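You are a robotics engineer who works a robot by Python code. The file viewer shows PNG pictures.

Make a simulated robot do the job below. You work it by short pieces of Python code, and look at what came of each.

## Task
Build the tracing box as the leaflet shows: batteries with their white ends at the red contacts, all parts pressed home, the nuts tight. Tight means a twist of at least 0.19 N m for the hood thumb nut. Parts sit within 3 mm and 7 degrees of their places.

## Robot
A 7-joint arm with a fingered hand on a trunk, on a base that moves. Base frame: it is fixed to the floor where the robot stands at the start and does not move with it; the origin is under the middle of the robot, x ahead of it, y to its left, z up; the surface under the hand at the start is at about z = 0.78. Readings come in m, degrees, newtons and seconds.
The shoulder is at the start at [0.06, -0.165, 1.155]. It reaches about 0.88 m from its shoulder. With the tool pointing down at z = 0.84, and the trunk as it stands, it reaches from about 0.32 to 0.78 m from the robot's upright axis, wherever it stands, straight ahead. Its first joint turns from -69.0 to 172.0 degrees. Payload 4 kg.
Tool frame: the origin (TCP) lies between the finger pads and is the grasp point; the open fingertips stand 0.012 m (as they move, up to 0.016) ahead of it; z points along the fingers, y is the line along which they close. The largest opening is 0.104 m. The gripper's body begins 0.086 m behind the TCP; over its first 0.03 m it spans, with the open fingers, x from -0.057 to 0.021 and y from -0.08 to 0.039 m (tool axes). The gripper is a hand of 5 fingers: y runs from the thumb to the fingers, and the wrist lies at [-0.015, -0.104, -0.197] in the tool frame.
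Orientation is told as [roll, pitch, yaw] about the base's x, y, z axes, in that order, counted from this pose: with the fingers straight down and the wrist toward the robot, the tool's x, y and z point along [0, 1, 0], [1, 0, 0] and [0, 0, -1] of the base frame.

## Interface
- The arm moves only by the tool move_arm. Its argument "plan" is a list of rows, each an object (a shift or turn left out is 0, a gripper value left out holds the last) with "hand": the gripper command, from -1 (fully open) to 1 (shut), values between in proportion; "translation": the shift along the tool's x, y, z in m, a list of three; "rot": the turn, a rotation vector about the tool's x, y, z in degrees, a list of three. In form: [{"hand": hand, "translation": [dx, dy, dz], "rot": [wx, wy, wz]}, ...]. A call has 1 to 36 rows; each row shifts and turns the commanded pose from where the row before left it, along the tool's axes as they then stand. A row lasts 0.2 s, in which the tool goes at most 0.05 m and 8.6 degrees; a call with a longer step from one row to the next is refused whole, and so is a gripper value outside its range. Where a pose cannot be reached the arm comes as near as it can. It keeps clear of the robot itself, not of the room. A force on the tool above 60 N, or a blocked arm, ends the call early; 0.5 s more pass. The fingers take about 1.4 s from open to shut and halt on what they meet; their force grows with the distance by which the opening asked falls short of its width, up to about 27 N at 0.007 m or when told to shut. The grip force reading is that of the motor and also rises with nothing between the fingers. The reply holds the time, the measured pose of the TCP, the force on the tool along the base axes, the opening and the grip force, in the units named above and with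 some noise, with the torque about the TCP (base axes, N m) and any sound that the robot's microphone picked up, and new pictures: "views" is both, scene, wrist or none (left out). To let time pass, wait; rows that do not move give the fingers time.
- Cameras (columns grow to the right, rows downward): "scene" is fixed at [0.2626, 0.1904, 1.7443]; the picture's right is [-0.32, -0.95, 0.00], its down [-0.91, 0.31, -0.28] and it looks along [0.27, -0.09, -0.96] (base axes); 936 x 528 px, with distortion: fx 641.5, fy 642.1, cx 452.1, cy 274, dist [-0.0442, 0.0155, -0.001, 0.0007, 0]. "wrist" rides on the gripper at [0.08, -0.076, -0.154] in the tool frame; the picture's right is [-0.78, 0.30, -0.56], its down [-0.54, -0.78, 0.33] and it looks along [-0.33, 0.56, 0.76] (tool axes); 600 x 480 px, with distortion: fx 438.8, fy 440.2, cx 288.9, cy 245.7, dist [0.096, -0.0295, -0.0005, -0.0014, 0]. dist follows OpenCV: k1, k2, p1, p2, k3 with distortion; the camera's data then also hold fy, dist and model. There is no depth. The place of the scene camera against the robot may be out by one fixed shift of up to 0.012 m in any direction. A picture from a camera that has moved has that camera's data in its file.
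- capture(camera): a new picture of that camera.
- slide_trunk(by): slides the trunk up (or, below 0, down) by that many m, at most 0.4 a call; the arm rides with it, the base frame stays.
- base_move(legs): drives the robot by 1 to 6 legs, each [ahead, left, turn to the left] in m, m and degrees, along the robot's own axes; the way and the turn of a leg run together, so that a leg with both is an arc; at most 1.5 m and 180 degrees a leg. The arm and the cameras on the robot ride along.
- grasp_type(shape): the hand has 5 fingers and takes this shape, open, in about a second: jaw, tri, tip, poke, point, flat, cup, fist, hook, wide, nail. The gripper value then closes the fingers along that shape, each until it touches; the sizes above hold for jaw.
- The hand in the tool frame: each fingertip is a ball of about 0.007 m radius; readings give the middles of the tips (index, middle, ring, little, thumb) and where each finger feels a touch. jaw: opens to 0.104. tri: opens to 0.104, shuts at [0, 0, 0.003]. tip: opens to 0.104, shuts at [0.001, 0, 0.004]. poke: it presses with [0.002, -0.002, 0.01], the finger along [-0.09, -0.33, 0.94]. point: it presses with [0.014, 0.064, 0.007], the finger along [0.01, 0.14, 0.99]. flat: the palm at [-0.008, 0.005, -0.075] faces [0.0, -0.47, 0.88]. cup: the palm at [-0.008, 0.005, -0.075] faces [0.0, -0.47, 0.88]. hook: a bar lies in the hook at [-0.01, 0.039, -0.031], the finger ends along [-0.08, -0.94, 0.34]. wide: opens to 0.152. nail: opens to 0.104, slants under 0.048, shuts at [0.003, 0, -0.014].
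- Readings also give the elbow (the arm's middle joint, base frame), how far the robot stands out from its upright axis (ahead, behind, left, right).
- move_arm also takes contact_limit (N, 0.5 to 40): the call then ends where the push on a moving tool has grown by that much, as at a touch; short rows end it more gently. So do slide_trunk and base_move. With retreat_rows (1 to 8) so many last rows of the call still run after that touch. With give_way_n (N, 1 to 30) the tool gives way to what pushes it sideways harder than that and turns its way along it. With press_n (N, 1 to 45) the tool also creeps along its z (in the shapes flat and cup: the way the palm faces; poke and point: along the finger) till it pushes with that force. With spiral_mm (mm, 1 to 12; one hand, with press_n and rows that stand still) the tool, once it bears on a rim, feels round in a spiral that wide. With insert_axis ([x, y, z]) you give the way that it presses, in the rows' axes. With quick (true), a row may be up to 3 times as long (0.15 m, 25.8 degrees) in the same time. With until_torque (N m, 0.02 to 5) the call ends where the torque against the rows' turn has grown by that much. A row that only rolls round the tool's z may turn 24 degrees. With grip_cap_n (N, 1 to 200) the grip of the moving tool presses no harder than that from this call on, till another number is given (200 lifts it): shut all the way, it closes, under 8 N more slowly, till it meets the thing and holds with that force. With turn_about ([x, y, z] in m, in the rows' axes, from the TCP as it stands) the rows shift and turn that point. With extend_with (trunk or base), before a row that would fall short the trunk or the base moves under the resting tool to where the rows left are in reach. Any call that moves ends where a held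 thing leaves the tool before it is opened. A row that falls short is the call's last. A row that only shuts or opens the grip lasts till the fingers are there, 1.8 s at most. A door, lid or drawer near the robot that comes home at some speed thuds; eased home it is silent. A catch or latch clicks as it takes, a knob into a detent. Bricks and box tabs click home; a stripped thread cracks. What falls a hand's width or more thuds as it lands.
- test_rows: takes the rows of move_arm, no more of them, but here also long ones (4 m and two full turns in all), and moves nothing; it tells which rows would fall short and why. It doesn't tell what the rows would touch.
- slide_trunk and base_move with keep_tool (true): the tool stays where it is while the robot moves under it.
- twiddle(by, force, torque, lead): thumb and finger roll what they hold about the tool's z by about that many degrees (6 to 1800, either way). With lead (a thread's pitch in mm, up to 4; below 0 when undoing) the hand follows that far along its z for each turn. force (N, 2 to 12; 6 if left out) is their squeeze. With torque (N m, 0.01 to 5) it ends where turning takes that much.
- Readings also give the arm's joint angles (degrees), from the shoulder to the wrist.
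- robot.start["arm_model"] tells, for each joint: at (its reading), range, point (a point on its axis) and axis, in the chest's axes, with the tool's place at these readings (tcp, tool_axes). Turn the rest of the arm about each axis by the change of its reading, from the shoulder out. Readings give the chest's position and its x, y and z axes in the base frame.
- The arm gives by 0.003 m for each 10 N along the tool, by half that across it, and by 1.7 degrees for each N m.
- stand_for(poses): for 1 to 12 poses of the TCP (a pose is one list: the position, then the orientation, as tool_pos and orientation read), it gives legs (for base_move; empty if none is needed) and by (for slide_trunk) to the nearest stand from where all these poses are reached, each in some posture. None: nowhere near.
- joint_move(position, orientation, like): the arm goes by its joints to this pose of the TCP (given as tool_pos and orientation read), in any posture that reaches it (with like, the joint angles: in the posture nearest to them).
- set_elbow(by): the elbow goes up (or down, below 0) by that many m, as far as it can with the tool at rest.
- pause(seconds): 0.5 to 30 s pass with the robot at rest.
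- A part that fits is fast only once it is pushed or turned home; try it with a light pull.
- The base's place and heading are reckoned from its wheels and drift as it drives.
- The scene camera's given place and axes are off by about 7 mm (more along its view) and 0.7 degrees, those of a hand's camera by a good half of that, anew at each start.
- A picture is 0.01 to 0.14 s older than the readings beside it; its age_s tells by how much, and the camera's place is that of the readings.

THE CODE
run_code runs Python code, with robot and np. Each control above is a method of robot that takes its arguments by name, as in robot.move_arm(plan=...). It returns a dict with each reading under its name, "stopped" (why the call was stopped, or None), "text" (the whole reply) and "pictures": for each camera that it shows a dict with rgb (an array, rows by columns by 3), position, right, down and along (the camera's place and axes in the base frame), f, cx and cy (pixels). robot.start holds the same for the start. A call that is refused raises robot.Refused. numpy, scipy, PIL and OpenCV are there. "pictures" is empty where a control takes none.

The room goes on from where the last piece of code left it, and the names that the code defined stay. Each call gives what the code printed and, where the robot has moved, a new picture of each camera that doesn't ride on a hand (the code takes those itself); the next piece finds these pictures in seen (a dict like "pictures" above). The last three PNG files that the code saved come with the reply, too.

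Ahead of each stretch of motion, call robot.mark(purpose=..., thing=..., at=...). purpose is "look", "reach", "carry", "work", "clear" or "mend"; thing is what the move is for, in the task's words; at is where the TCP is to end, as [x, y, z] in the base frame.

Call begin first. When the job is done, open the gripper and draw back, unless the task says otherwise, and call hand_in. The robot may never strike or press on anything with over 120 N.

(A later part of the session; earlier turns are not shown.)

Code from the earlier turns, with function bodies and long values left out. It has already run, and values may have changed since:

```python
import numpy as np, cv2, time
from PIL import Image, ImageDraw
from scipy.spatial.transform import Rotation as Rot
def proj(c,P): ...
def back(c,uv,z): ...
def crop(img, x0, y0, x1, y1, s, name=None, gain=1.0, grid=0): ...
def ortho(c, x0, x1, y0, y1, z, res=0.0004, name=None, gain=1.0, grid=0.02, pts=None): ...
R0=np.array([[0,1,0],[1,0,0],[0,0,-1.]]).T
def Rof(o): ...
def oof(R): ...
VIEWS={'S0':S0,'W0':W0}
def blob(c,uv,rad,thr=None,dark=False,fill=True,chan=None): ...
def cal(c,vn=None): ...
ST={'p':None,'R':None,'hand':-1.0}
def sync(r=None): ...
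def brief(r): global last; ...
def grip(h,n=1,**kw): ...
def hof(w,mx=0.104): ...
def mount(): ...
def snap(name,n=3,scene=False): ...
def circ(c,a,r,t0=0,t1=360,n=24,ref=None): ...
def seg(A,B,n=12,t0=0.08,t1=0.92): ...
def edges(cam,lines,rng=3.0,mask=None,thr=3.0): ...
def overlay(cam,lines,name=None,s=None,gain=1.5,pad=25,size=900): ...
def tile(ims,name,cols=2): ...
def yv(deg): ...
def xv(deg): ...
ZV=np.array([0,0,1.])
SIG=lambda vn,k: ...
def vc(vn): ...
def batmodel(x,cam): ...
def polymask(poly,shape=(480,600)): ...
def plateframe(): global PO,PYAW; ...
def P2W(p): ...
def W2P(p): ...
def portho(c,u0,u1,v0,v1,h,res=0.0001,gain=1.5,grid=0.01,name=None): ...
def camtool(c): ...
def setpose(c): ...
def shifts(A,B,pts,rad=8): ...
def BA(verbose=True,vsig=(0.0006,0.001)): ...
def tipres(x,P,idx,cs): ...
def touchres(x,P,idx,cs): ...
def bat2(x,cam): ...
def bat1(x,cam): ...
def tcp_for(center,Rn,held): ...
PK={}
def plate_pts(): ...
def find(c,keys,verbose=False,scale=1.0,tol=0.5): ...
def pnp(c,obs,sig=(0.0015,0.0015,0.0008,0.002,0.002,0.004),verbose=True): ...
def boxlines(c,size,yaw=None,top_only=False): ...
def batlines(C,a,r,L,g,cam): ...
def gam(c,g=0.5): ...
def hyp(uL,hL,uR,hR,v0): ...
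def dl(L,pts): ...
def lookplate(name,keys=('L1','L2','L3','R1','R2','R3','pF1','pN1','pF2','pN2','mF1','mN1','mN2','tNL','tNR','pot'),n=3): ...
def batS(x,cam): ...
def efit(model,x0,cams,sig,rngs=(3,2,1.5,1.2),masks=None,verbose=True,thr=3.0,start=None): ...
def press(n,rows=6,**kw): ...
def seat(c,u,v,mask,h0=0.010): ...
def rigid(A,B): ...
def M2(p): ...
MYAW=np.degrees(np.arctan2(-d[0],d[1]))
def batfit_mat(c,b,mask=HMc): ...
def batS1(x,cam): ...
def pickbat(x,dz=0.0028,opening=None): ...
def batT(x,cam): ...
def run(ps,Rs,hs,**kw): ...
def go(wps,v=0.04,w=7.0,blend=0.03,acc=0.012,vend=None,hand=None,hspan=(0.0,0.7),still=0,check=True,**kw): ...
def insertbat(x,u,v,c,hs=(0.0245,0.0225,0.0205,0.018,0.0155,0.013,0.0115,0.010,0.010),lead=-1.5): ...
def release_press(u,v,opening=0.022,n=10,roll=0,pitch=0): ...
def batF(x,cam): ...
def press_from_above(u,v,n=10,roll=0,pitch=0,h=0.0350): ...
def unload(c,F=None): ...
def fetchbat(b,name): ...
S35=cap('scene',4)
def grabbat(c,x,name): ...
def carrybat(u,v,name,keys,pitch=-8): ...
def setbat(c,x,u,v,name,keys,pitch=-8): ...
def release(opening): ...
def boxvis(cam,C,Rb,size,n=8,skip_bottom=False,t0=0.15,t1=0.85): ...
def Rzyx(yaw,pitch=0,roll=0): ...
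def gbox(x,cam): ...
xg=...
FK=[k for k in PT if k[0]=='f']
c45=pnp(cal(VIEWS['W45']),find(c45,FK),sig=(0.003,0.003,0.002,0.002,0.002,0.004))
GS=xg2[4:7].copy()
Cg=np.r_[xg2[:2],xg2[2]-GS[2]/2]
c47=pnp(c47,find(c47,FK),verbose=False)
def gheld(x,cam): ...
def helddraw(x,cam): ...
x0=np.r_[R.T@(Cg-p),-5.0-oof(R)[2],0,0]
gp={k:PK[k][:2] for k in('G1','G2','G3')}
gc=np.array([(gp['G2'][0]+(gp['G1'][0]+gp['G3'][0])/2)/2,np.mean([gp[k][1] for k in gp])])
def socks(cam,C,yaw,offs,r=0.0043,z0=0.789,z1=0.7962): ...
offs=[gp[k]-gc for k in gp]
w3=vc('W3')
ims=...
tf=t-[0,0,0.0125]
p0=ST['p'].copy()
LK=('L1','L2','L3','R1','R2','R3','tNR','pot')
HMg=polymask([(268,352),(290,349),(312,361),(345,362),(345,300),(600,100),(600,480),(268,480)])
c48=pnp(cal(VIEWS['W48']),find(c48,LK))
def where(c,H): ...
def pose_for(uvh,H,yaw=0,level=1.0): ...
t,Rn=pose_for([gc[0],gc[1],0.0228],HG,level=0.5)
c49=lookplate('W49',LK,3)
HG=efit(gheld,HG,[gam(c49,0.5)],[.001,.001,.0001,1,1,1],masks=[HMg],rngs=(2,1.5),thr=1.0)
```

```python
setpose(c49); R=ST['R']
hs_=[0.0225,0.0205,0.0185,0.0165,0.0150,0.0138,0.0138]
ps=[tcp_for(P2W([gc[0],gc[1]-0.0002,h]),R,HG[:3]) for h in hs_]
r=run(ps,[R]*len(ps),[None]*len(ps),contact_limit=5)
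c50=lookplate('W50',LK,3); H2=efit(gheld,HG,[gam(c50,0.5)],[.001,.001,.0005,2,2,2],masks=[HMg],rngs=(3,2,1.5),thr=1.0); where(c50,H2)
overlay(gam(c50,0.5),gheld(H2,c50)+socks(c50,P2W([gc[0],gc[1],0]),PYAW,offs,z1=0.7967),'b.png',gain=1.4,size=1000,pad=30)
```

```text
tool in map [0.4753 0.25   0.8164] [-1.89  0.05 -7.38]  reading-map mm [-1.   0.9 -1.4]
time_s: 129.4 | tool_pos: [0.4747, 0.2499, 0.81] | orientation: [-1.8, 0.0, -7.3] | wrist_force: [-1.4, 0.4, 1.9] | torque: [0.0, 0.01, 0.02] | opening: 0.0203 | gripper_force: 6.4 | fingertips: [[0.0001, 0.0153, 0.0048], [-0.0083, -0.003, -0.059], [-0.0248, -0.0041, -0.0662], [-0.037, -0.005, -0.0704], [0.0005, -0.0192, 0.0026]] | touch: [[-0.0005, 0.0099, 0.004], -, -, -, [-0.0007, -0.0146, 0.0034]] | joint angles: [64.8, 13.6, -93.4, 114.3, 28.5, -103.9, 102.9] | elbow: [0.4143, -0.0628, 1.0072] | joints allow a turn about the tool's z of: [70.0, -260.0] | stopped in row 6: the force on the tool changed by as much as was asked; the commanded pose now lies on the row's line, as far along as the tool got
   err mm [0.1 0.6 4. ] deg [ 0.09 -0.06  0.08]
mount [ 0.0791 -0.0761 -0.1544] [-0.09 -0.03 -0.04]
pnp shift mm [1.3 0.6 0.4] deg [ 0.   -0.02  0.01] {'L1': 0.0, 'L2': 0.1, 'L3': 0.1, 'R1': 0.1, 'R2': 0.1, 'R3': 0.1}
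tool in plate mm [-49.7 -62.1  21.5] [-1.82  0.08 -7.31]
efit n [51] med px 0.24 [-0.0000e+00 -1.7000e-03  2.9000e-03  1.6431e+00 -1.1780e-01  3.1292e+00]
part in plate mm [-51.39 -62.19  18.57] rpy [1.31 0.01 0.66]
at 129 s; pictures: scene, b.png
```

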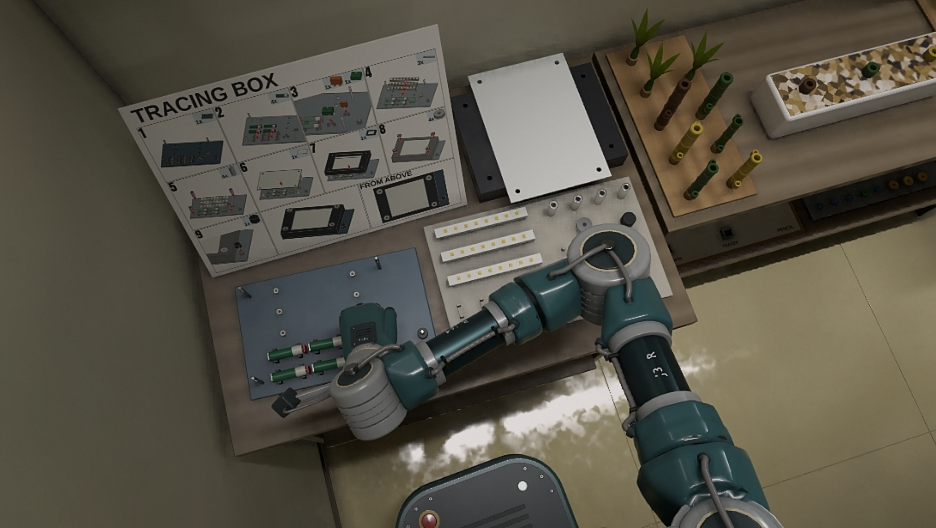

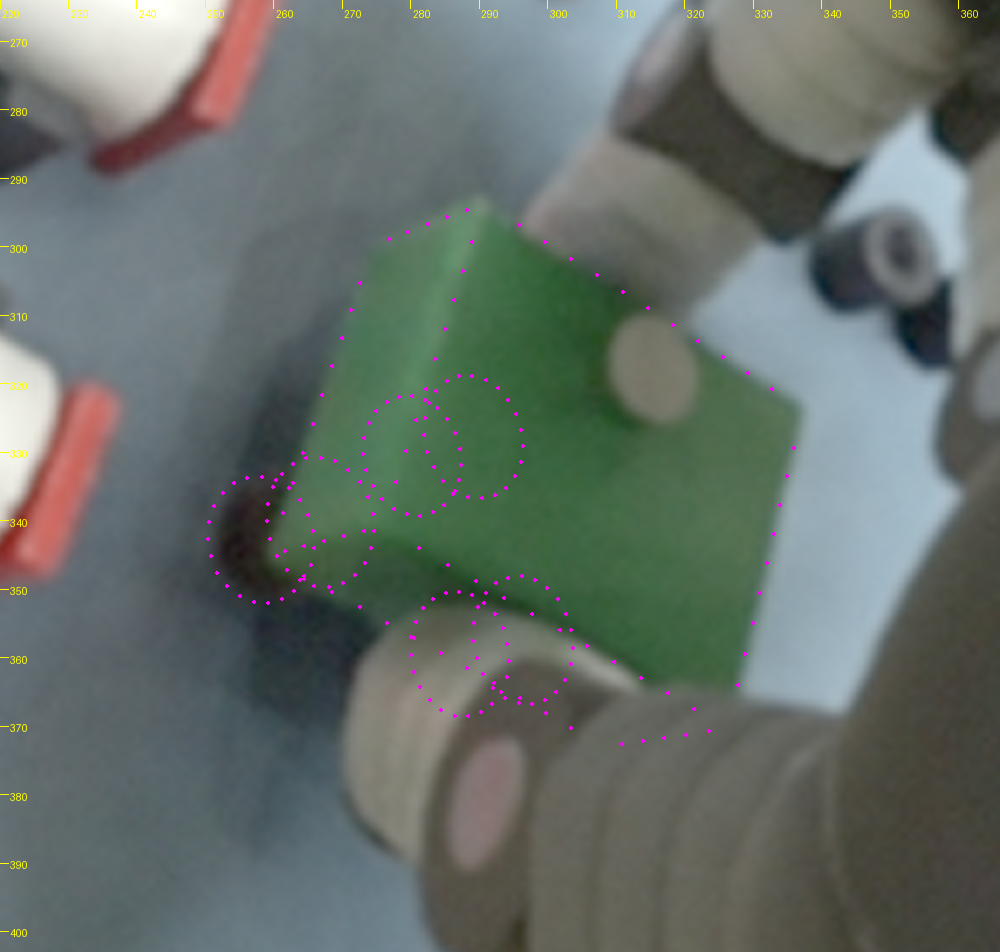

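```python
robot.mark(purpose='work',thing='green module',at=[0.4745,0.2497,0.806])
r=press(7,rows=5,grip_cap_n=9)
c51=lookplate('W51',LK,3); H2=efit(gheld,H2,[gam(c51,0.5)],[.002,.002,.002,2,2,3],masks=[HMg],rngs=(4,3,2,1.5),thr=1.0); where(c51,H2)
overlay(gam(c51,0.5),gheld(H2,c51)+socks(c51,P2W([gc[0],gc[1],0]),PYAW,offs,z1=0.7967),'b.png',gain=1.4,size=1000,pad=30)
```

```text
time_s: 130.6 | tool_pos: [0.4749, 0.2497, 0.8095] | orientation: [-1.6, -0.1, -7.2] | wrist_force: [-1.9, 1.1, 7.3] | mean force: [-1.9, 0.03, 5.36] | torque: [0.02, 0.02, -0.02] | opening: 0.0177 | gripper_force: 9.0 | fingertips: [[0.0011, 0.015, 0.0042], [-0.0083, -0.003, -0.059], [-0.0248, -0.0041, -0.0662], [-0.037, -0.005, -0.0704], [0.0005, -0.0192, 0.0026]] | touch: [[0.0, 0.0095, 0.0043], -, -, -, [0.0007, -0.0144, 0.003]] | joint angles: [64.7, 13.7, -93.4, 114.2, 28.3, -103.7, 102.9] | elbow: [0.4096, -0.0613, 1.0053] | joints allow a turn about the tool's z of: [70.0, -260.0]
   err mm [ 0.2 -0.2 -0.5] deg [ 0.19 -0.12  0.1 ]
mount [ 0.0795 -0.0759 -0.1542] [-0.23  0.09 -0.03]
pnp shift mm [1.3 0.6 0.5] deg [ 0.   -0.03  0.  ] {'L1': 0.0, 'L2': 0.1, 'L3': 0.1, 'R1': 0.1, 'R2': 0.1, 'R3': 0.1}
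tool in plate mm [-49.6 -62.3  21. ] [-1.75  0.01 -7.34]
efit n [49] med px 0.31 [ 8.0000e-04 -2.5000e-03  1.3000e-03  1.8962e+00  6.1620e-01  4.2500e+00]
part in plate mm [-52.15 -61.49  19.66] rpy [2.5  0.68 0.87]
at 131 s; pictures: scene, b.png
```

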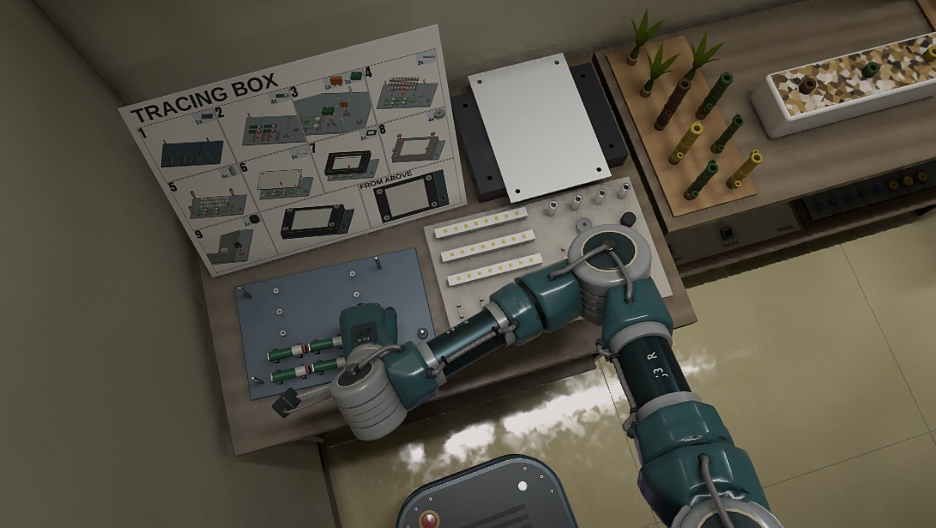

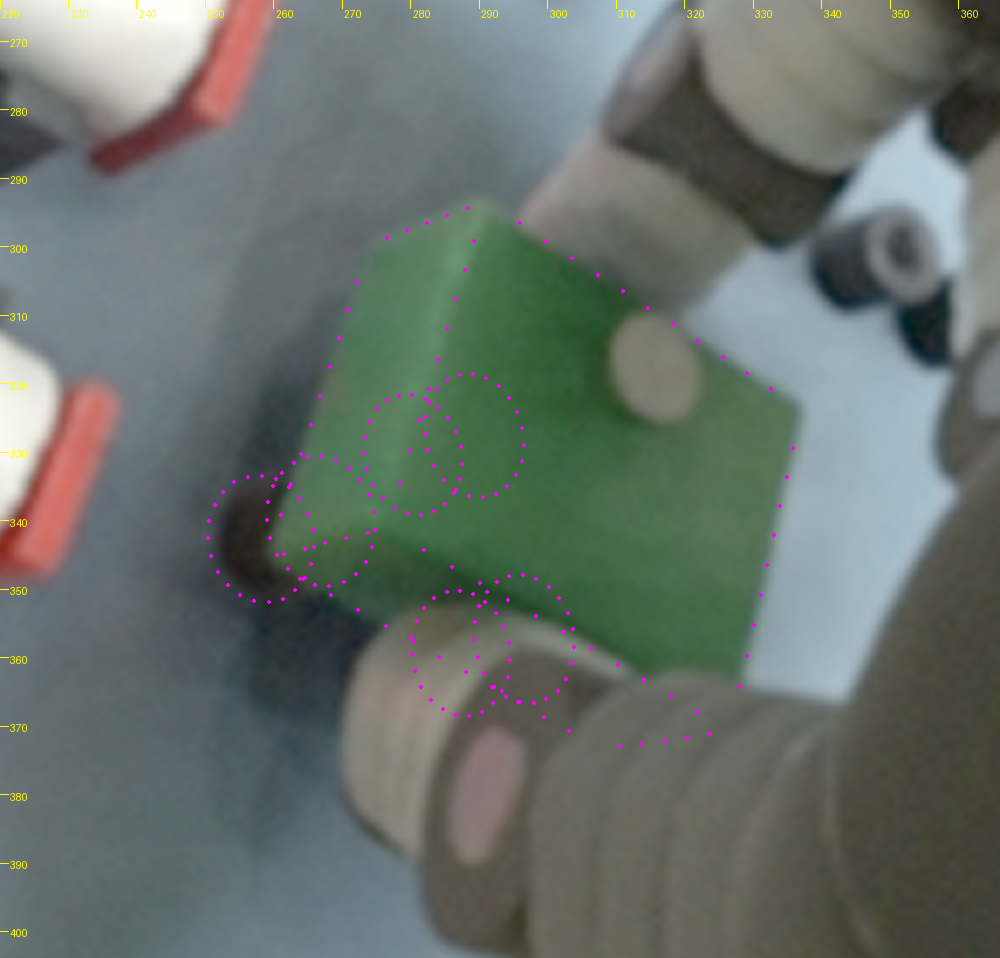

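```python
r=press(13,rows=6,grip_cap_n=12)
c52=lookplate('W52',LK,3); H2=efit(gheld,H2,[gam(c52,0.5)],[.002,.002,.002,2,2,3],masks=[HMg],rngs=(4,3,2,1.5),thr=1.0); where(c52,H2)
overlay(gam(c52,0.5),gheld(H2,c52)+socks(c52,P2W([gc[0],gc[1],0]),PYAW,offs,z1=0.7967),'b.png',gain=1.4,size=1000,pad=30)
```

```text
time_s: 132.1 | tool_pos: [0.4743, 0.2486, 0.8074] | orientation: [-1.7, -0.1, -7.4] | wrist_force: [-2.3, -0.6, 12.7] | mean force: [-1.98, -0.03, 9.98] | torque: [0.03, 0.07, 0.03] | opening: 0.0175 | gripper_force: 12.0 | fingertips: [[0.0005, 0.0148, 0.0035], [-0.0083, -0.003, -0.059], [-0.0248, -0.0041, -0.0662], [-0.037, -0.005, -0.0704], [0.0005, -0.0192, 0.0026]] | touch: [[-0.0003, 0.0096, 0.0042], -, -, -, [0.0001, -0.0139, 0.0032]] | joint angles: [64.4, 13.6, -93.6, 113.8, 27.8, -103.4, 102.9] | elbow: [0.4111, -0.065, 1.006] | joints allow a turn about the tool's z of: [70.0, -260.0]
   err mm [-0.6 -1.1 -2.1] deg [-0.1   0.01 -0.2 ]
mount [ 0.0799 -0.0749 -0.1544] [-0.11 -0.    0.03]
pnp shift mm [0.7 1.5 0.3] deg [ 0.   -0.02  0.13] {'L1': 0.1, 'L2': 0.1, 'L3': 0.0, 'R1': 0.1, 'R2': 0.1, 'R3': 0.2}
tool in plate mm [-49.6 -61.9  18.7] [-1.71 -0.05 -7.36]
efit n [52] med px 0.18 [ 1.1000e-03 -2.8000e-03 -1.0000e-04  1.9397e+00  1.0473e+00  3.8739e+00]
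part in plate mm [-52.39 -60.79  18.69] rpy [2.16 1.06 0.88]
at 132 s; pictures: scene, b.png
```

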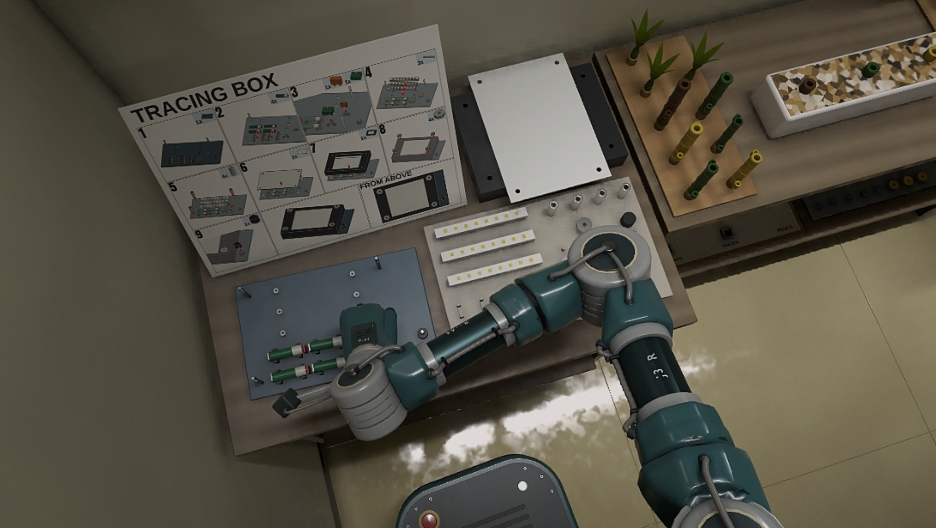

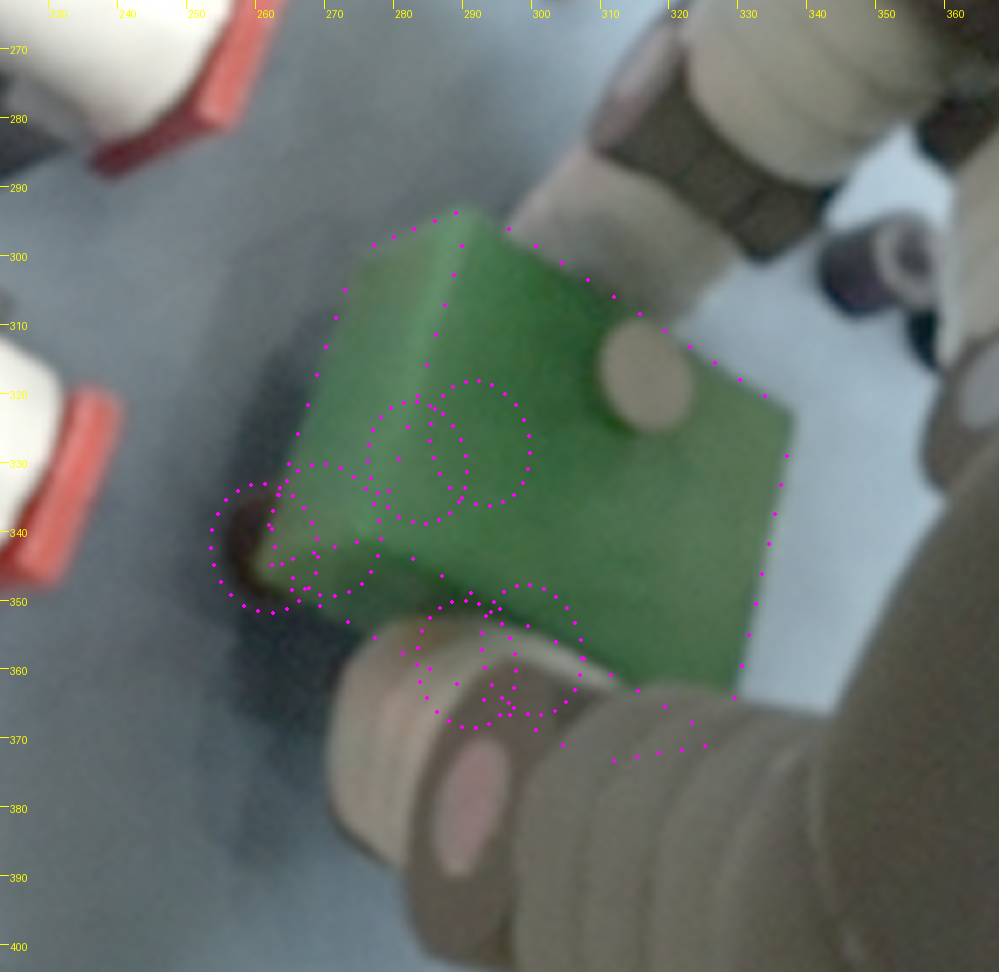

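```python
r=press(18,rows=6,grip_cap_n=15)
c53=lookplate('W53',LK,3)
def gseat(x,cam): return boxvis(cam,P2W(x[:3]),Rzyx(PYAW+x[3],x[4],x[5]),GS)
for c in (c50,c51,c52,c53):
    xs=efit(gseat,[gc[0],gc[1],0.017,0,0,0],[gam(c,0.5)],[.0002,.0002,.003,1,2,2],masks=[HMg],rngs=(5,4,3,2,1.5),thr=1.0)
overlay(gam(c53,0.5),gseat(xs,c53)+socks(c53,P2W([gc[0],gc[1],0]),PYAW,offs,z1=0.7967),'b.png',gain=1.4,size=1000,pad=30)
```

```text
time_s: 133.8 | tool_pos: [0.4766, 0.249, 0.8032] | orientation: [-1.7, -0.2, -7.4] | wrist_force: [-2.3, -1.5, 16.2] | mean force: [-3.26, -0.78, 14.55] | torque: [0.01, 0.05, -0.01] | opening: 0.0194 | gripper_force: 15.2 | fingertips: [[-0.0004, 0.0134, 0.0025], [-0.0083, -0.003, -0.059], [-0.0248, -0.0041, -0.0662], [-0.037, -0.005, -0.0704], [0.0005, -0.0192, 0.0026]] | touch: [[-0.0004, 0.0089, 0.0028], -, -, -, [0.0004, -0.0148, 0.003]] | joint angles: [64.0, 13.7, -93.9, 113.4, 27.1, -102.9, 102.9] | elbow: [0.4074, -0.0629, 0.9992] | joints allow a turn about the tool's z of: [70.0, -90.0] | heard: snap
   err mm [ 2.3  0.4 -4.2] deg [-0.01 -0.1  -0.  ]
mount [ 0.0803 -0.0764 -0.1534] [-0.03  0.02  0.09]
pnp shift mm [0.2 0.3 0.3] deg [-0.   -0.01  0.05] {'L1': 0.1, 'L2': 0.0, 'L3': 0.0, 'R1': 0.0, 'R2': 0.0}
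tool in plate mm [-49.  -62.   13.6] [-1.67 -0.23 -7.44]
efit n [51] med px 0.22 [-0.0517 -0.0619  0.019   0.487   0.2927  1.3112]
efit n [51] med px 0.40 [-0.0517 -0.062   0.0189  0.5094  0.8067  1.7536]
efit n [53] med px 0.39 [-0.0516 -0.0618  0.0171  0.5861  0.8954  1.0673]
efit n [51] med px 0.25 [-0.0519 -0.0621  0.0138  0.5644 -0.495   2.6476]
at 134 s; pictures: scene, b.png
```

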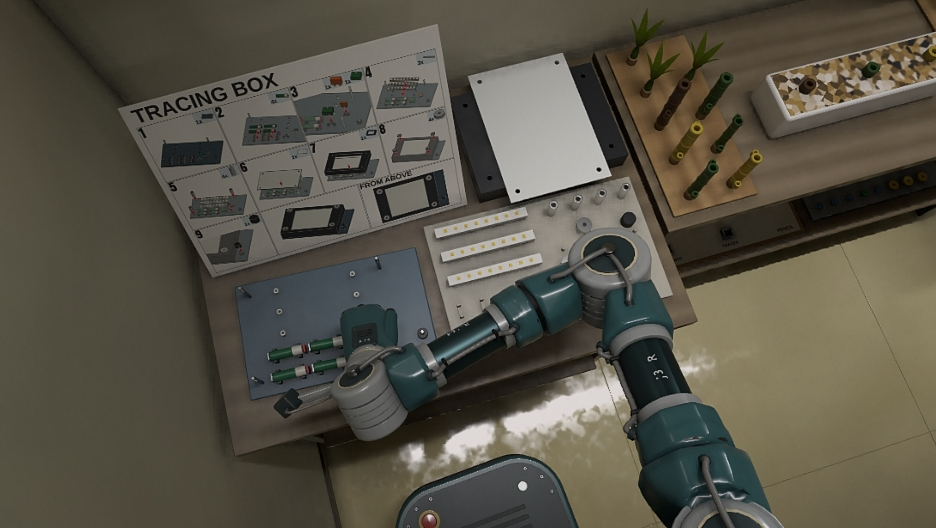

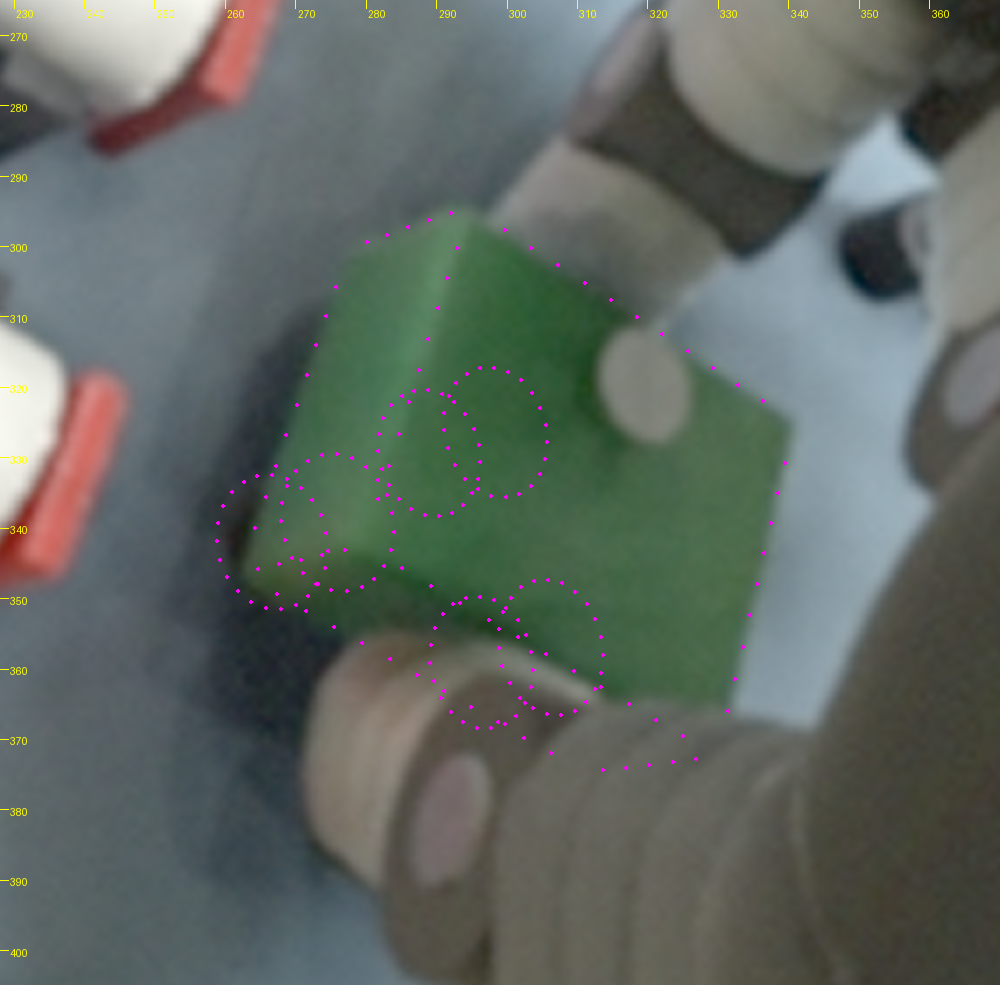

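```python
robot.mark(purpose='clear',thing='green module',at=[0.4766,0.249,0.808])
unload(c53); p,R=camtool(c53); t=p+[0,0,0.001]
r=run([t,t],[R]*2,[None,hof(0.036)])
ims=[]
for vn in('S0','S14'):
    c=cal(VIEWS[vn]); ims.append(ortho(c,0.40,0.63,-0.27,-0.04,0.806,0.0003,None,1.3,0.02))
tile(ims,'a.png')
c=cal(S35); ortho(c,0.40,0.63,-0.27,-0.04,0.806,0.00025,'b.png',1.3,0.02)
```

```text
tool in map [0.4762 0.2495 0.8027] [-1.67 -0.23 -7.44]  reading-map mm [ 0.4 -0.5  0.5]
time_s: 135.6 | tool_pos: [0.4737, 0.2504, 0.8003] | orientation: [-1.5, -0.1, -7.5] | wrist_force: [0.3, -0.3, -0.1] | torque: [0.02, 0.0, 0.0] | opening: 0.0383 | gripper_force: 0.1 | fingertips: [[-0.0008, 0.0249, 0.0046], [-0.0088, -0.0044, -0.0479], [-0.0258, -0.0065, -0.0567], [-0.0362, -0.0076, -0.0616], [0.0002, -0.0259, 0.0032]] | joint angles: [63.8, 13.8, -94.0, 113.8, 26.9, -103.1, 103.2] | elbow: [0.4109, -0.0622, 1.0026] | joints allow a turn about the tool's z of: [70.0, -260.0]
   err mm [-2.5  0.9 -3.4] deg [ 0.19  0.11 -0.06]
at 136 s; pictures: scene, a.png, b.png
```

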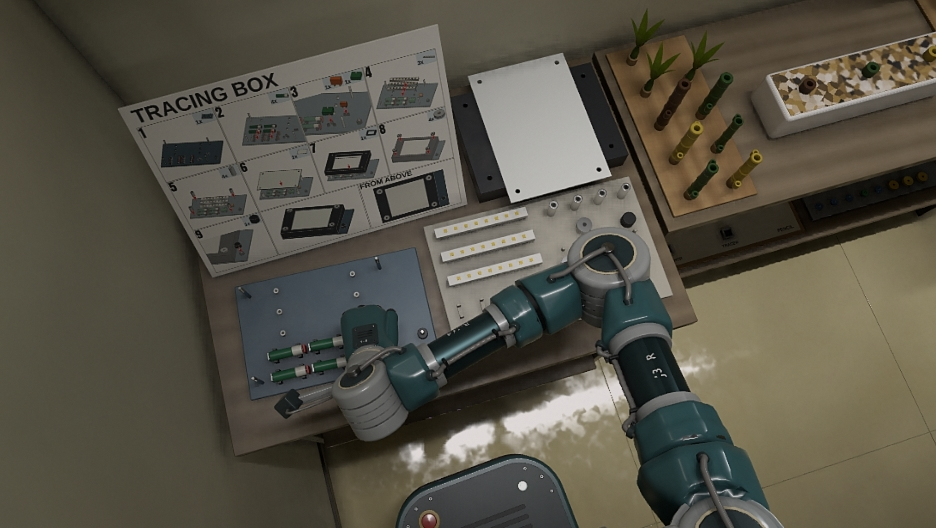

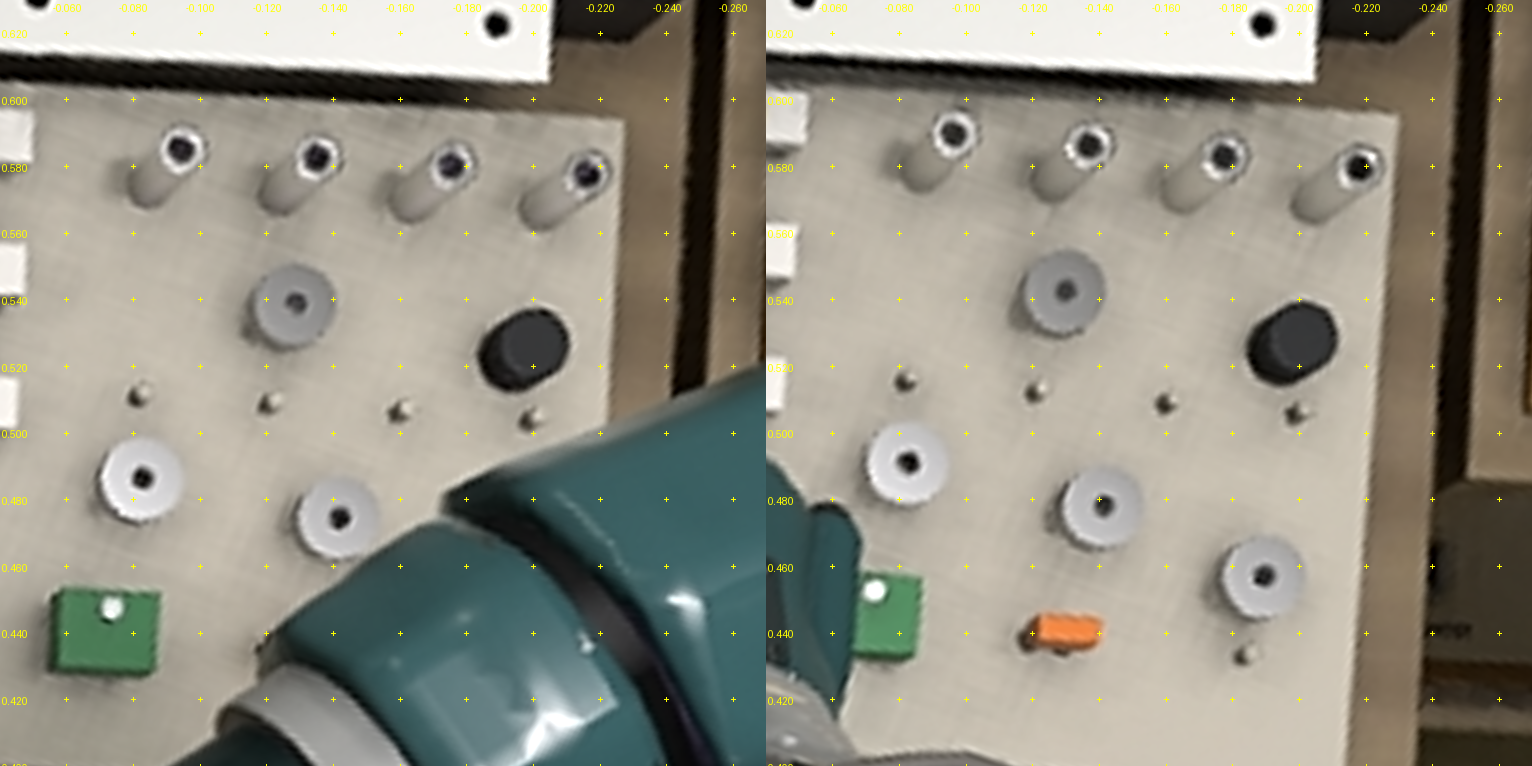

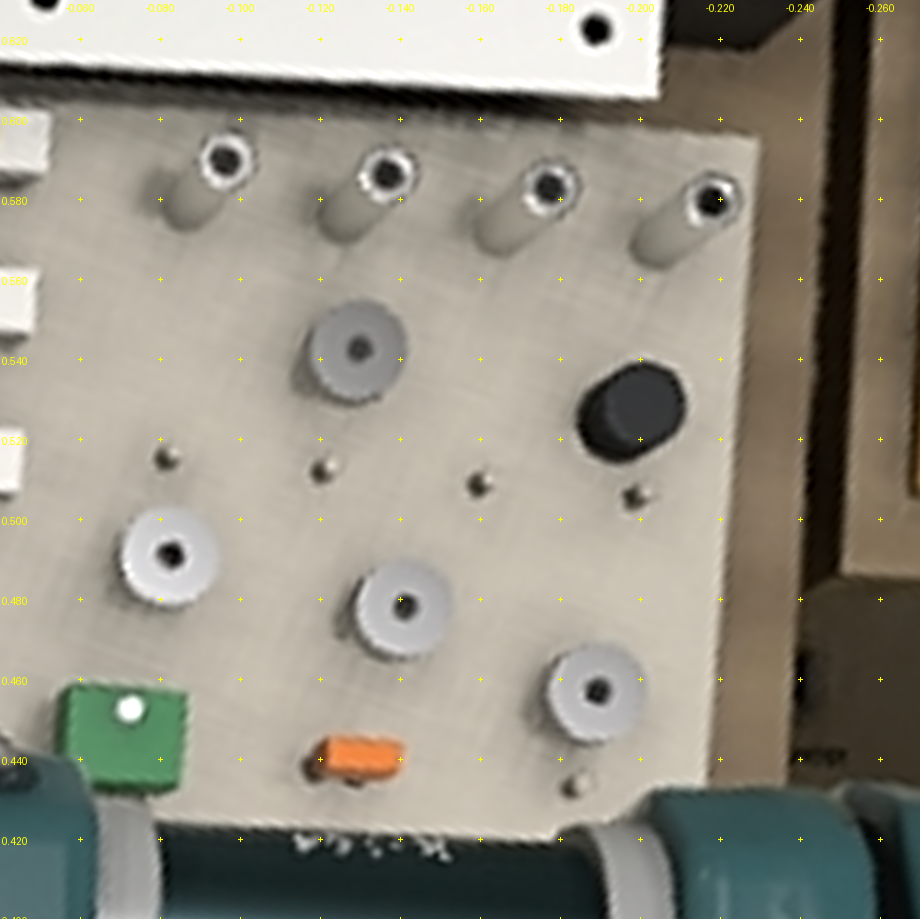

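```python
def unload(c,F=None):
    setpose(c); F=np.array(last['wrist_force']) if F is None else np.array(F)
    if np.linalg.norm(F)>2.5: ST['p']=ST['p']-F*np.array([0.0002,0.0002,0.0005])-np.array([0.00016*F[2],0,0])
sync(); ST['p']=ST['p']+[-0.0004,0.0005,-0.0004]
O0=np.array([0.4405,-0.1305,0.803])
robot.mark(purpose='reach',thing='orange module',at=[0.4405,-0.1305,0.805])
p0=ST['p'].copy()
r=go([([p0[0]+0.001,p0[1],0.869],None),([0.485,0.14,0.869],[0,0,MYAW]),([0.470,-0.04,0.852],[0,0,MYAW]),([O0[0],O0[1],0.845],[0,0,MYAW]),([O0[0],O0[1],0.828],[0,0,MYAW])],blend=0.028,hand=hof(0.020),hspan=(0.3,0.7),still=1)
c54=cal(snap('W54',4)); c54=pnp(c54,find(c54,FK),sig=(0.003,0.003,0.002,0.002,0.002,0.004)); print(camtool(c54)[0])
Image.fromarray(np.clip(gam(c54,0.7)['rgb'],0,255).astype(np.uint8)).resize((1200,960),Image.LANCZOS).save('a.png')
uv=proj(c54,O0); crop(gam(c54,0.6)['rgb'],uv[0]-45,uv[1]-45,uv[0]+45,uv[1]+45,11,'b.png',1.3,grid=10)
```

```text
time_s: 139.5 | tool_pos: [0.4439, -0.1318, 0.8319] | orientation: [-0.5, 0.1, -4.7] | wrist_force: [-1.1, 0.1, -0.9] | torque: [0.0, -0.03, 0.0] | opening: 0.0222 | gripper_force: 0.1 | fingertips: [[0.0008, 0.0167, 0.0036], [-0.0086, -0.0036, -0.047], [-0.0252, -0.0073, -0.0553], [-0.0362, -0.0076, -0.0616], [-0.0003, -0.0188, 0.0026]] | joint angles: [63.9, 90.9, -91.7, 135.4, 32.3, -53.2, 71.1] | elbow: [0.125, -0.3423, 1.1422] | joints allow a turn about the tool's z of: [110.0, -30.0]
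   err mm [ 3.4 -1.3  3.9] deg [-0.49  0.14  0.02]
mount [ 0.0818 -0.0769 -0.1547] [-0.05  0.06  0.09]
pnp shift mm [-0.2 -0.7 -0.8] deg [0.01 0.05 0.03] {'fa6': 0.1, 'fa7': 0.2, 'fb5': 0.1, 'fb6': 0.1, 'fb7': 0.0, 'fc4': 0.2, 'fc5': 0.3, 'fc6': 0.1, 'fc7': 0.2}
[ 0.44277486 -0.13091989  0.83165024]
at 139 s; pictures: scene, a.png, b.png
```

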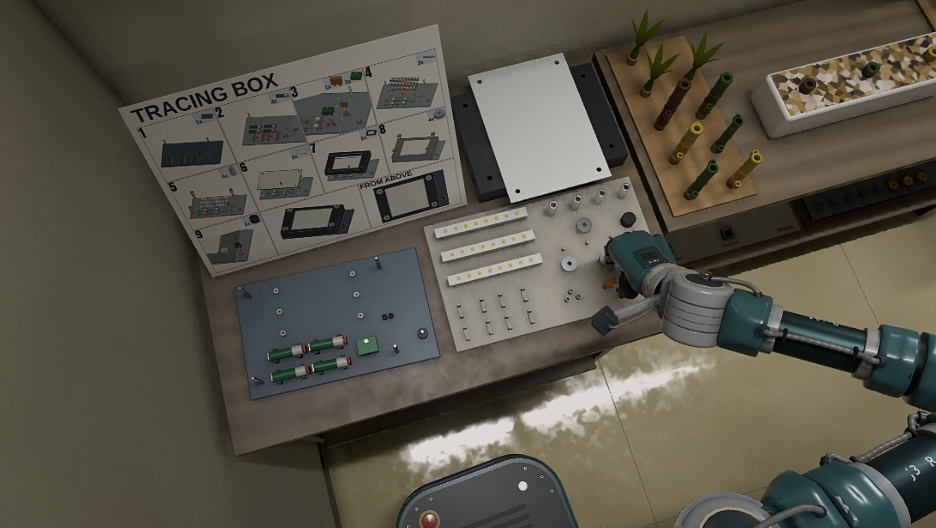

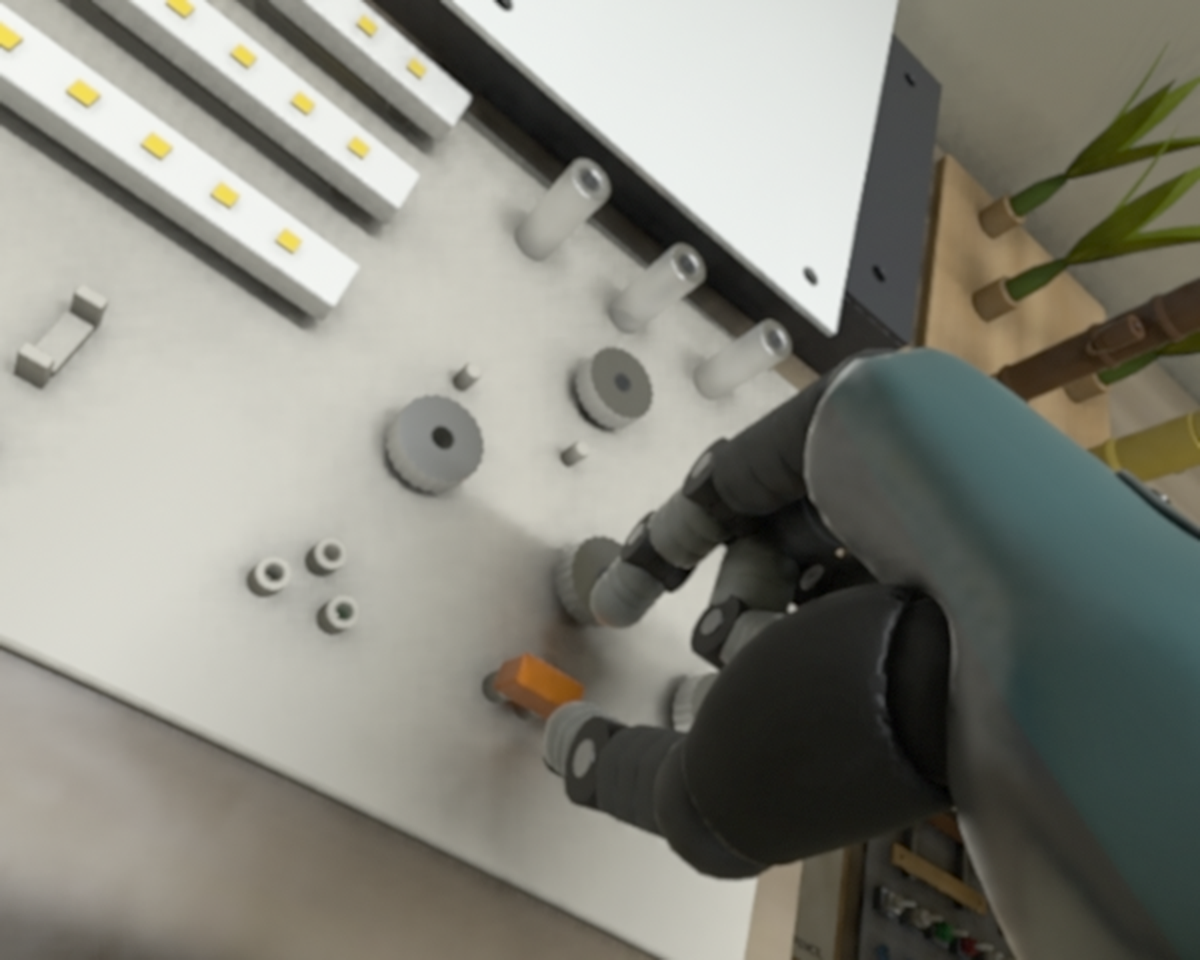

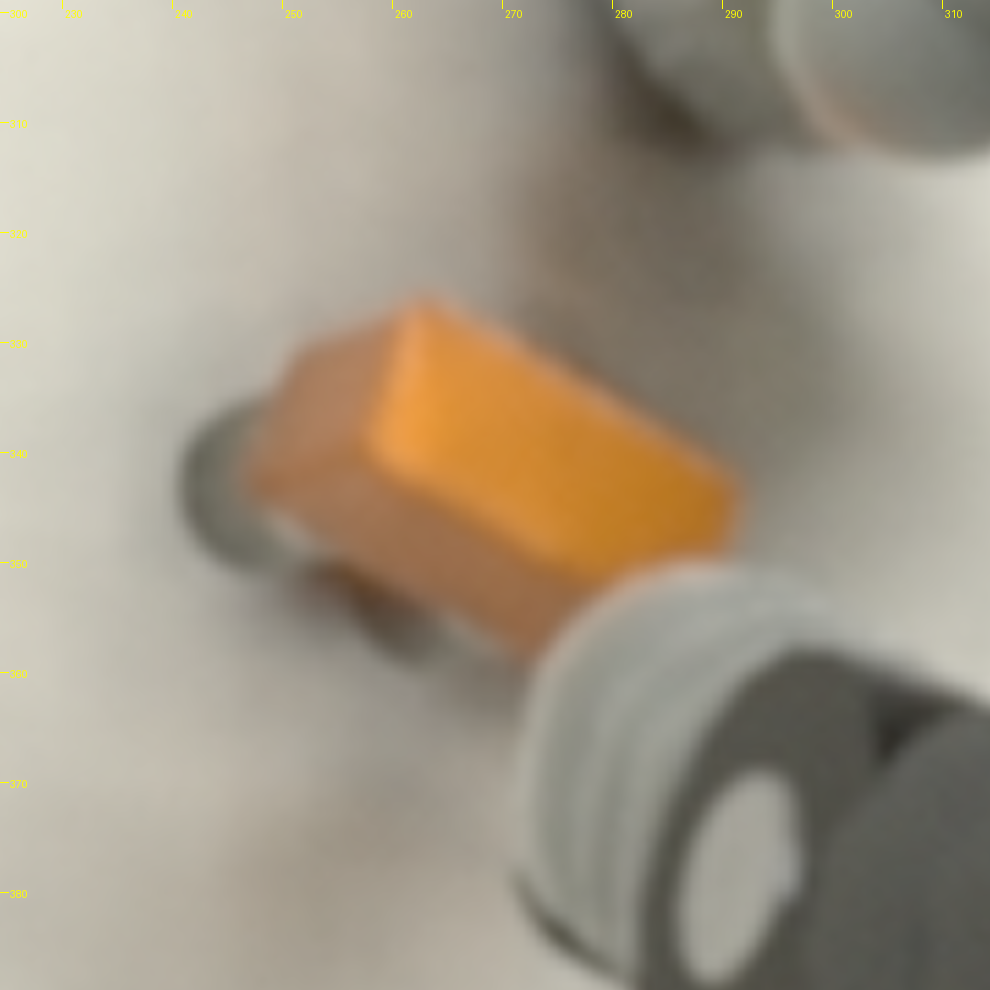

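```python
def obox(x,cam): return boxvis(cam,[x[0],x[1],x[2]+x[6]/2],Rzyx(x[3]),x[4:7],n=14)
def osock(x,cam):
    L=[]
    for s in(1,-1):
        q=np.r_[x[:2],0]+yv(x[3])*0.005*s
        L+=[circ(q+ZV*0.789,ZV,0.0040,n=24)]
    return L
HMo=polymask([(268,362),(275,352),(287,347),(300,352),(345,362),(345,300),(600,100),(600,480),(268,480)])
cS=cal(S35)
xo=efit(obox,[0.4405,-0.130,0.7958,-4.7,0.008,0.018,0.010],[gam(c54,0.7),cS],[.002,.002,.0004,2,.001,.001,.002],masks=[HMo,None],rngs=(5,3,2,1.5),thr=1.5)
overlay(gam(c54,0.6),obox(xo,c54)+osock(xo,c54),'a.png',gain=1.2,size=900,pad=15)
# mat sockets of the green module
uvs=[(134.5,287),(165,276),(171,305)]
for uv in uvs:
    b=blob(c54,uv,6,dark=True); q=back(c54,b,0.7958); d=q-Cg; print(np.round(b,1),q.round(4),round(d@xv(-4.9)*1000,2),round(d@yv(-4.9)*1000,2))
overlay(gam(c54,0.8),socks(c54,Cg,-4.9,offs,r=0.004,z1=0.7958),'b.png',gain=1.1,size=800,pad=15)
```

```text
Traceback (most recent call last):
  File "code98", line 10, in <module>
    xo=efit(obox,[0.4405,-0.130,0.7958,-4.7,0.008,0.018,0.010],[gam(c54,0.7),cS],[.002,.002,.0004,2,.001,.001,.002],masks=[HMo,None],rngs=(5,3,2,1.5),thr=1.5)
IndexError: index 8 is out of bounds for axis 0 with size 8
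at 139 s; pictures: none, as the robot has not moved
```

```python
def boxn(cam,C,Rb,size,ns,m=0.0015):
    C=np.asarray(C); h=np.asarray(size)/2; d=Rb.T@(cam['position']-C); L=[]
    for ax in range(3):
        a,b=[i for i in range(3) if i!=ax]
        for sa in(-1,1):
            for sb in(-1,1):
                if not(sa*d[a]>0.014 or sb*d[b]>0.014): continue
                e=np.zeros(3);e[a]=sa*h[a];e[b]=sb*h[b];f=np.zeros(3);f[ax]=h[ax]-m
                L.append(seg(C+Rb@(e-f),C+Rb@(e+f),ns[ax],0,1))
    return L
def obox(x,cam): return boxn(cam,[x[0],x[1],x[2]+x[6]/2],Rzyx(x[3]),x[4:7],(6,12,6))
xo=efit(obox,[0.4405,-0.130,0.7958,-4.7,0.008,0.018,0.010],[gam(c54,0.7),cS],[.002,.002,.0004,2,.001,.001,.002],masks=[HMo,None],rngs=(5,3,2,1.5),thr=1.5)
overlay(gam(c54,0.6),obox(xo,c54)+osock(xo,c54),'a.png',gain=1.2,size=900,pad=15)
uvs=[(134.5,287),(165,276),(171,305)]
for uv in uvs:
    b=blob(c54,uv,6,dark=True); q=back(c54,b,0.7958); d=q-Cg; print(np.round(b,1),q.round(4),round(d@xv(-4.9)*1000,2),round(d@yv(-4.9)*1000,2))
overlay(gam(c54,0.8),socks(c54,Cg,-4.9,offs,r=0.004,z1=0.7958),'b.png',gain=1.1,size=800,pad=15)
```

```text
efit n [55, 58] med px 0.20 [ 0.441  -0.1305  0.7958 -2.9894  0.0078  0.0185  0.0123]
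[136.5 286. ] [ 0.4416 -0.061   0.7958] -5.05 9.14
[165.4 276.1] [ 0.4519 -0.071   0.7958] 6.01 0.1
[171.6 305.3] [ 0.4401 -0.0791  0.7958] -4.97 -8.99
at 139 s; pictures: a.png, b.png
```

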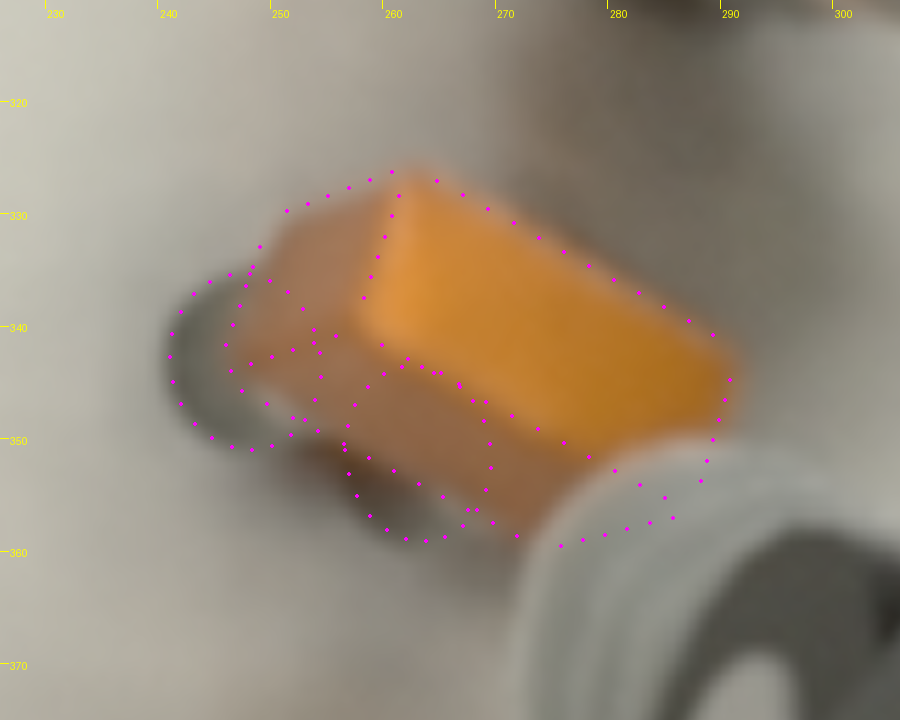

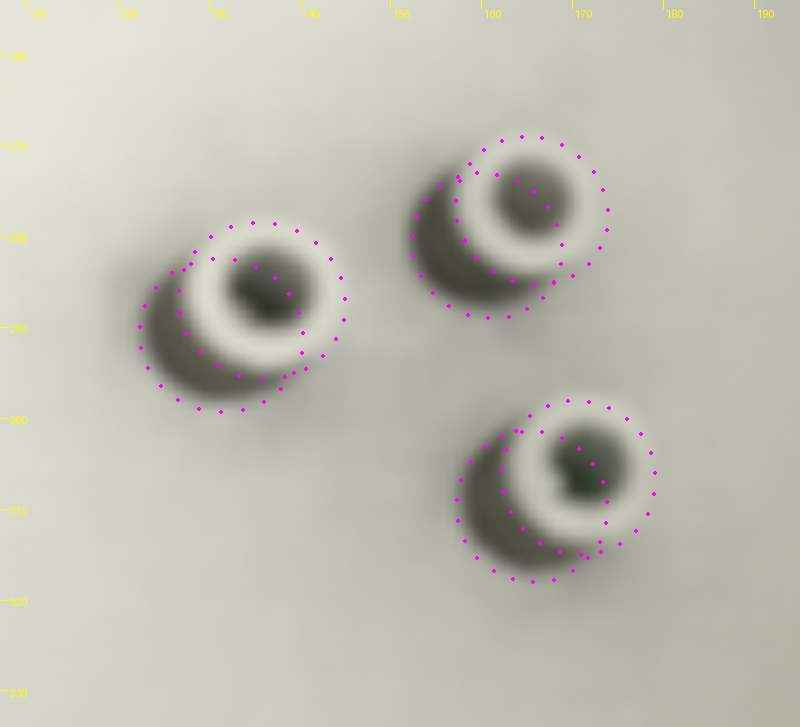

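```python
setpose(c54); OS=xo[4:7].copy(); Co=np.r_[xo[:2],xo[2]+OS[2]/2]
Rg=Rof([0,0,-4.4]); held=np.array([0.0003,-0.0010,0.0030]); t=Co-Rg@held
r=go([(t,Rg)],v=0.012,acc=0.006,still=1,check=False,hand=hof(0.018),hspan=(0.0,0.6))
c55=cal(snap('W55',2)); c55=pnp(c55,find(c55,FK),verbose=False); p,R=camtool(c55); e=R.T@(Co-p)-held; print('off mm',(e*1000).round(1),oof(R))
def oheld(x,cam):
    p,R=camtool(cam); return boxn(cam,p+R@x[:3],R@R0.T@Rzyx(x[3],x[4],x[5]),OS,(6,12,6))
if np.abs(e).max()<0.0035:
    setpose(c55); t=ST['p']+R@(e*0.8)
    r=run([t,t],[R]*2,[None,1.0],grip_cap_n=6.5) if np.abs(e).max()>0.001 else grip(1.0,grip_cap_n=6.5)
    c56=cal(snap('W56',3)); c56=pnp(c56,find(c56,FK),verbose=False); p,R=camtool(c56)
    HO=np.r_[R.T@(Co-p),-4.4-oof(R)[2],0,0]; print(HO.round(4))
    overlay(gam(c56,0.6),oheld(HO,c56),'b.png',gain=1.3,size=1000,pad=30)
```

```text
tool in map [ 0.4428 -0.1309  0.8317] [-0.51  0.12 -4.78]  reading-map mm [ 1.1 -0.9  0.2]
time_s: 140.7 | tool_pos: [0.4432, -0.132, 0.8039] | orientation: [0.0, 0.1, -4.2] | wrist_force: [0.2, 0.4, 0.2] | torque: [0.0, 0.01, 0.0] | opening: 0.0184 | gripper_force: 0.1 | fingertips: [[-0.0005, 0.0158, 0.004], [-0.0086, -0.0036, -0.047], [-0.0252, -0.0073, -0.0553], [-0.0362, -0.0076, -0.0616], [-0.0001, -0.0172, 0.0022]] | joint angles: [60.8, 89.3, -94.0, 132.9, 26.4, -49.6, 74.7] | elbow: [0.1312, -0.3434, 1.1343] | joints allow a turn about the tool's z of: [110.0, -30.0]
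   err mm [ 1.2 -1.1 -1.1] deg [0.01 0.1  0.2 ]
mount [ 0.0792 -0.0773 -0.1545] [ 0.1  -0.04  0.1 ]
off mm [ 0.2 -0.2 -1.2] [ 0.09854147  0.03511744 -4.18108533]
tool in map [ 0.4422 -0.1311  0.8038] [ 0.1   0.04 -4.18]  reading-map mm [ 1.  -0.9  0.1]
time_s: 142.3 | tool_pos: [0.4433, -0.1318, 0.8044] | orientation: [0.0, 0.0, -4.2] | wrist_force: [-0.6, -0.2, 0.3] | torque: [0.02, 0.01, 0.0] | opening: 0.0053 | gripper_force: 5.9 | fingertips: [[0.0011, 0.0083, 0.0043], [-0.0086, -0.0028, -0.053], [-0.0252, -0.0069, -0.0612], [-0.0364, -0.0068, -0.0665], [0.0008, -0.0099, 0.0025]] | touch: [[0.0012, 0.0041, 0.0041], -, -, -, [0.0003, -0.0041, 0.0029]] | joint angles: [60.8, 89.3, -94.0, 133.0, 26.4, -49.8, 74.7] | elbow: [0.1312, -0.3434, 1.1343] | joints allow a turn about the tool's z of: [110.0, -30.0]
   err mm [ 1.3 -0.9 -0.3] deg [-0.1  -0.03 -0.02]
mount [ 0.0794 -0.0769 -0.1545] [ 0.01 -0.05  0.08]
[ 0.0006 -0.0011  0.0023 -0.1572  0.      0.    ]
at 142 s; pictures: scene, b.png
```

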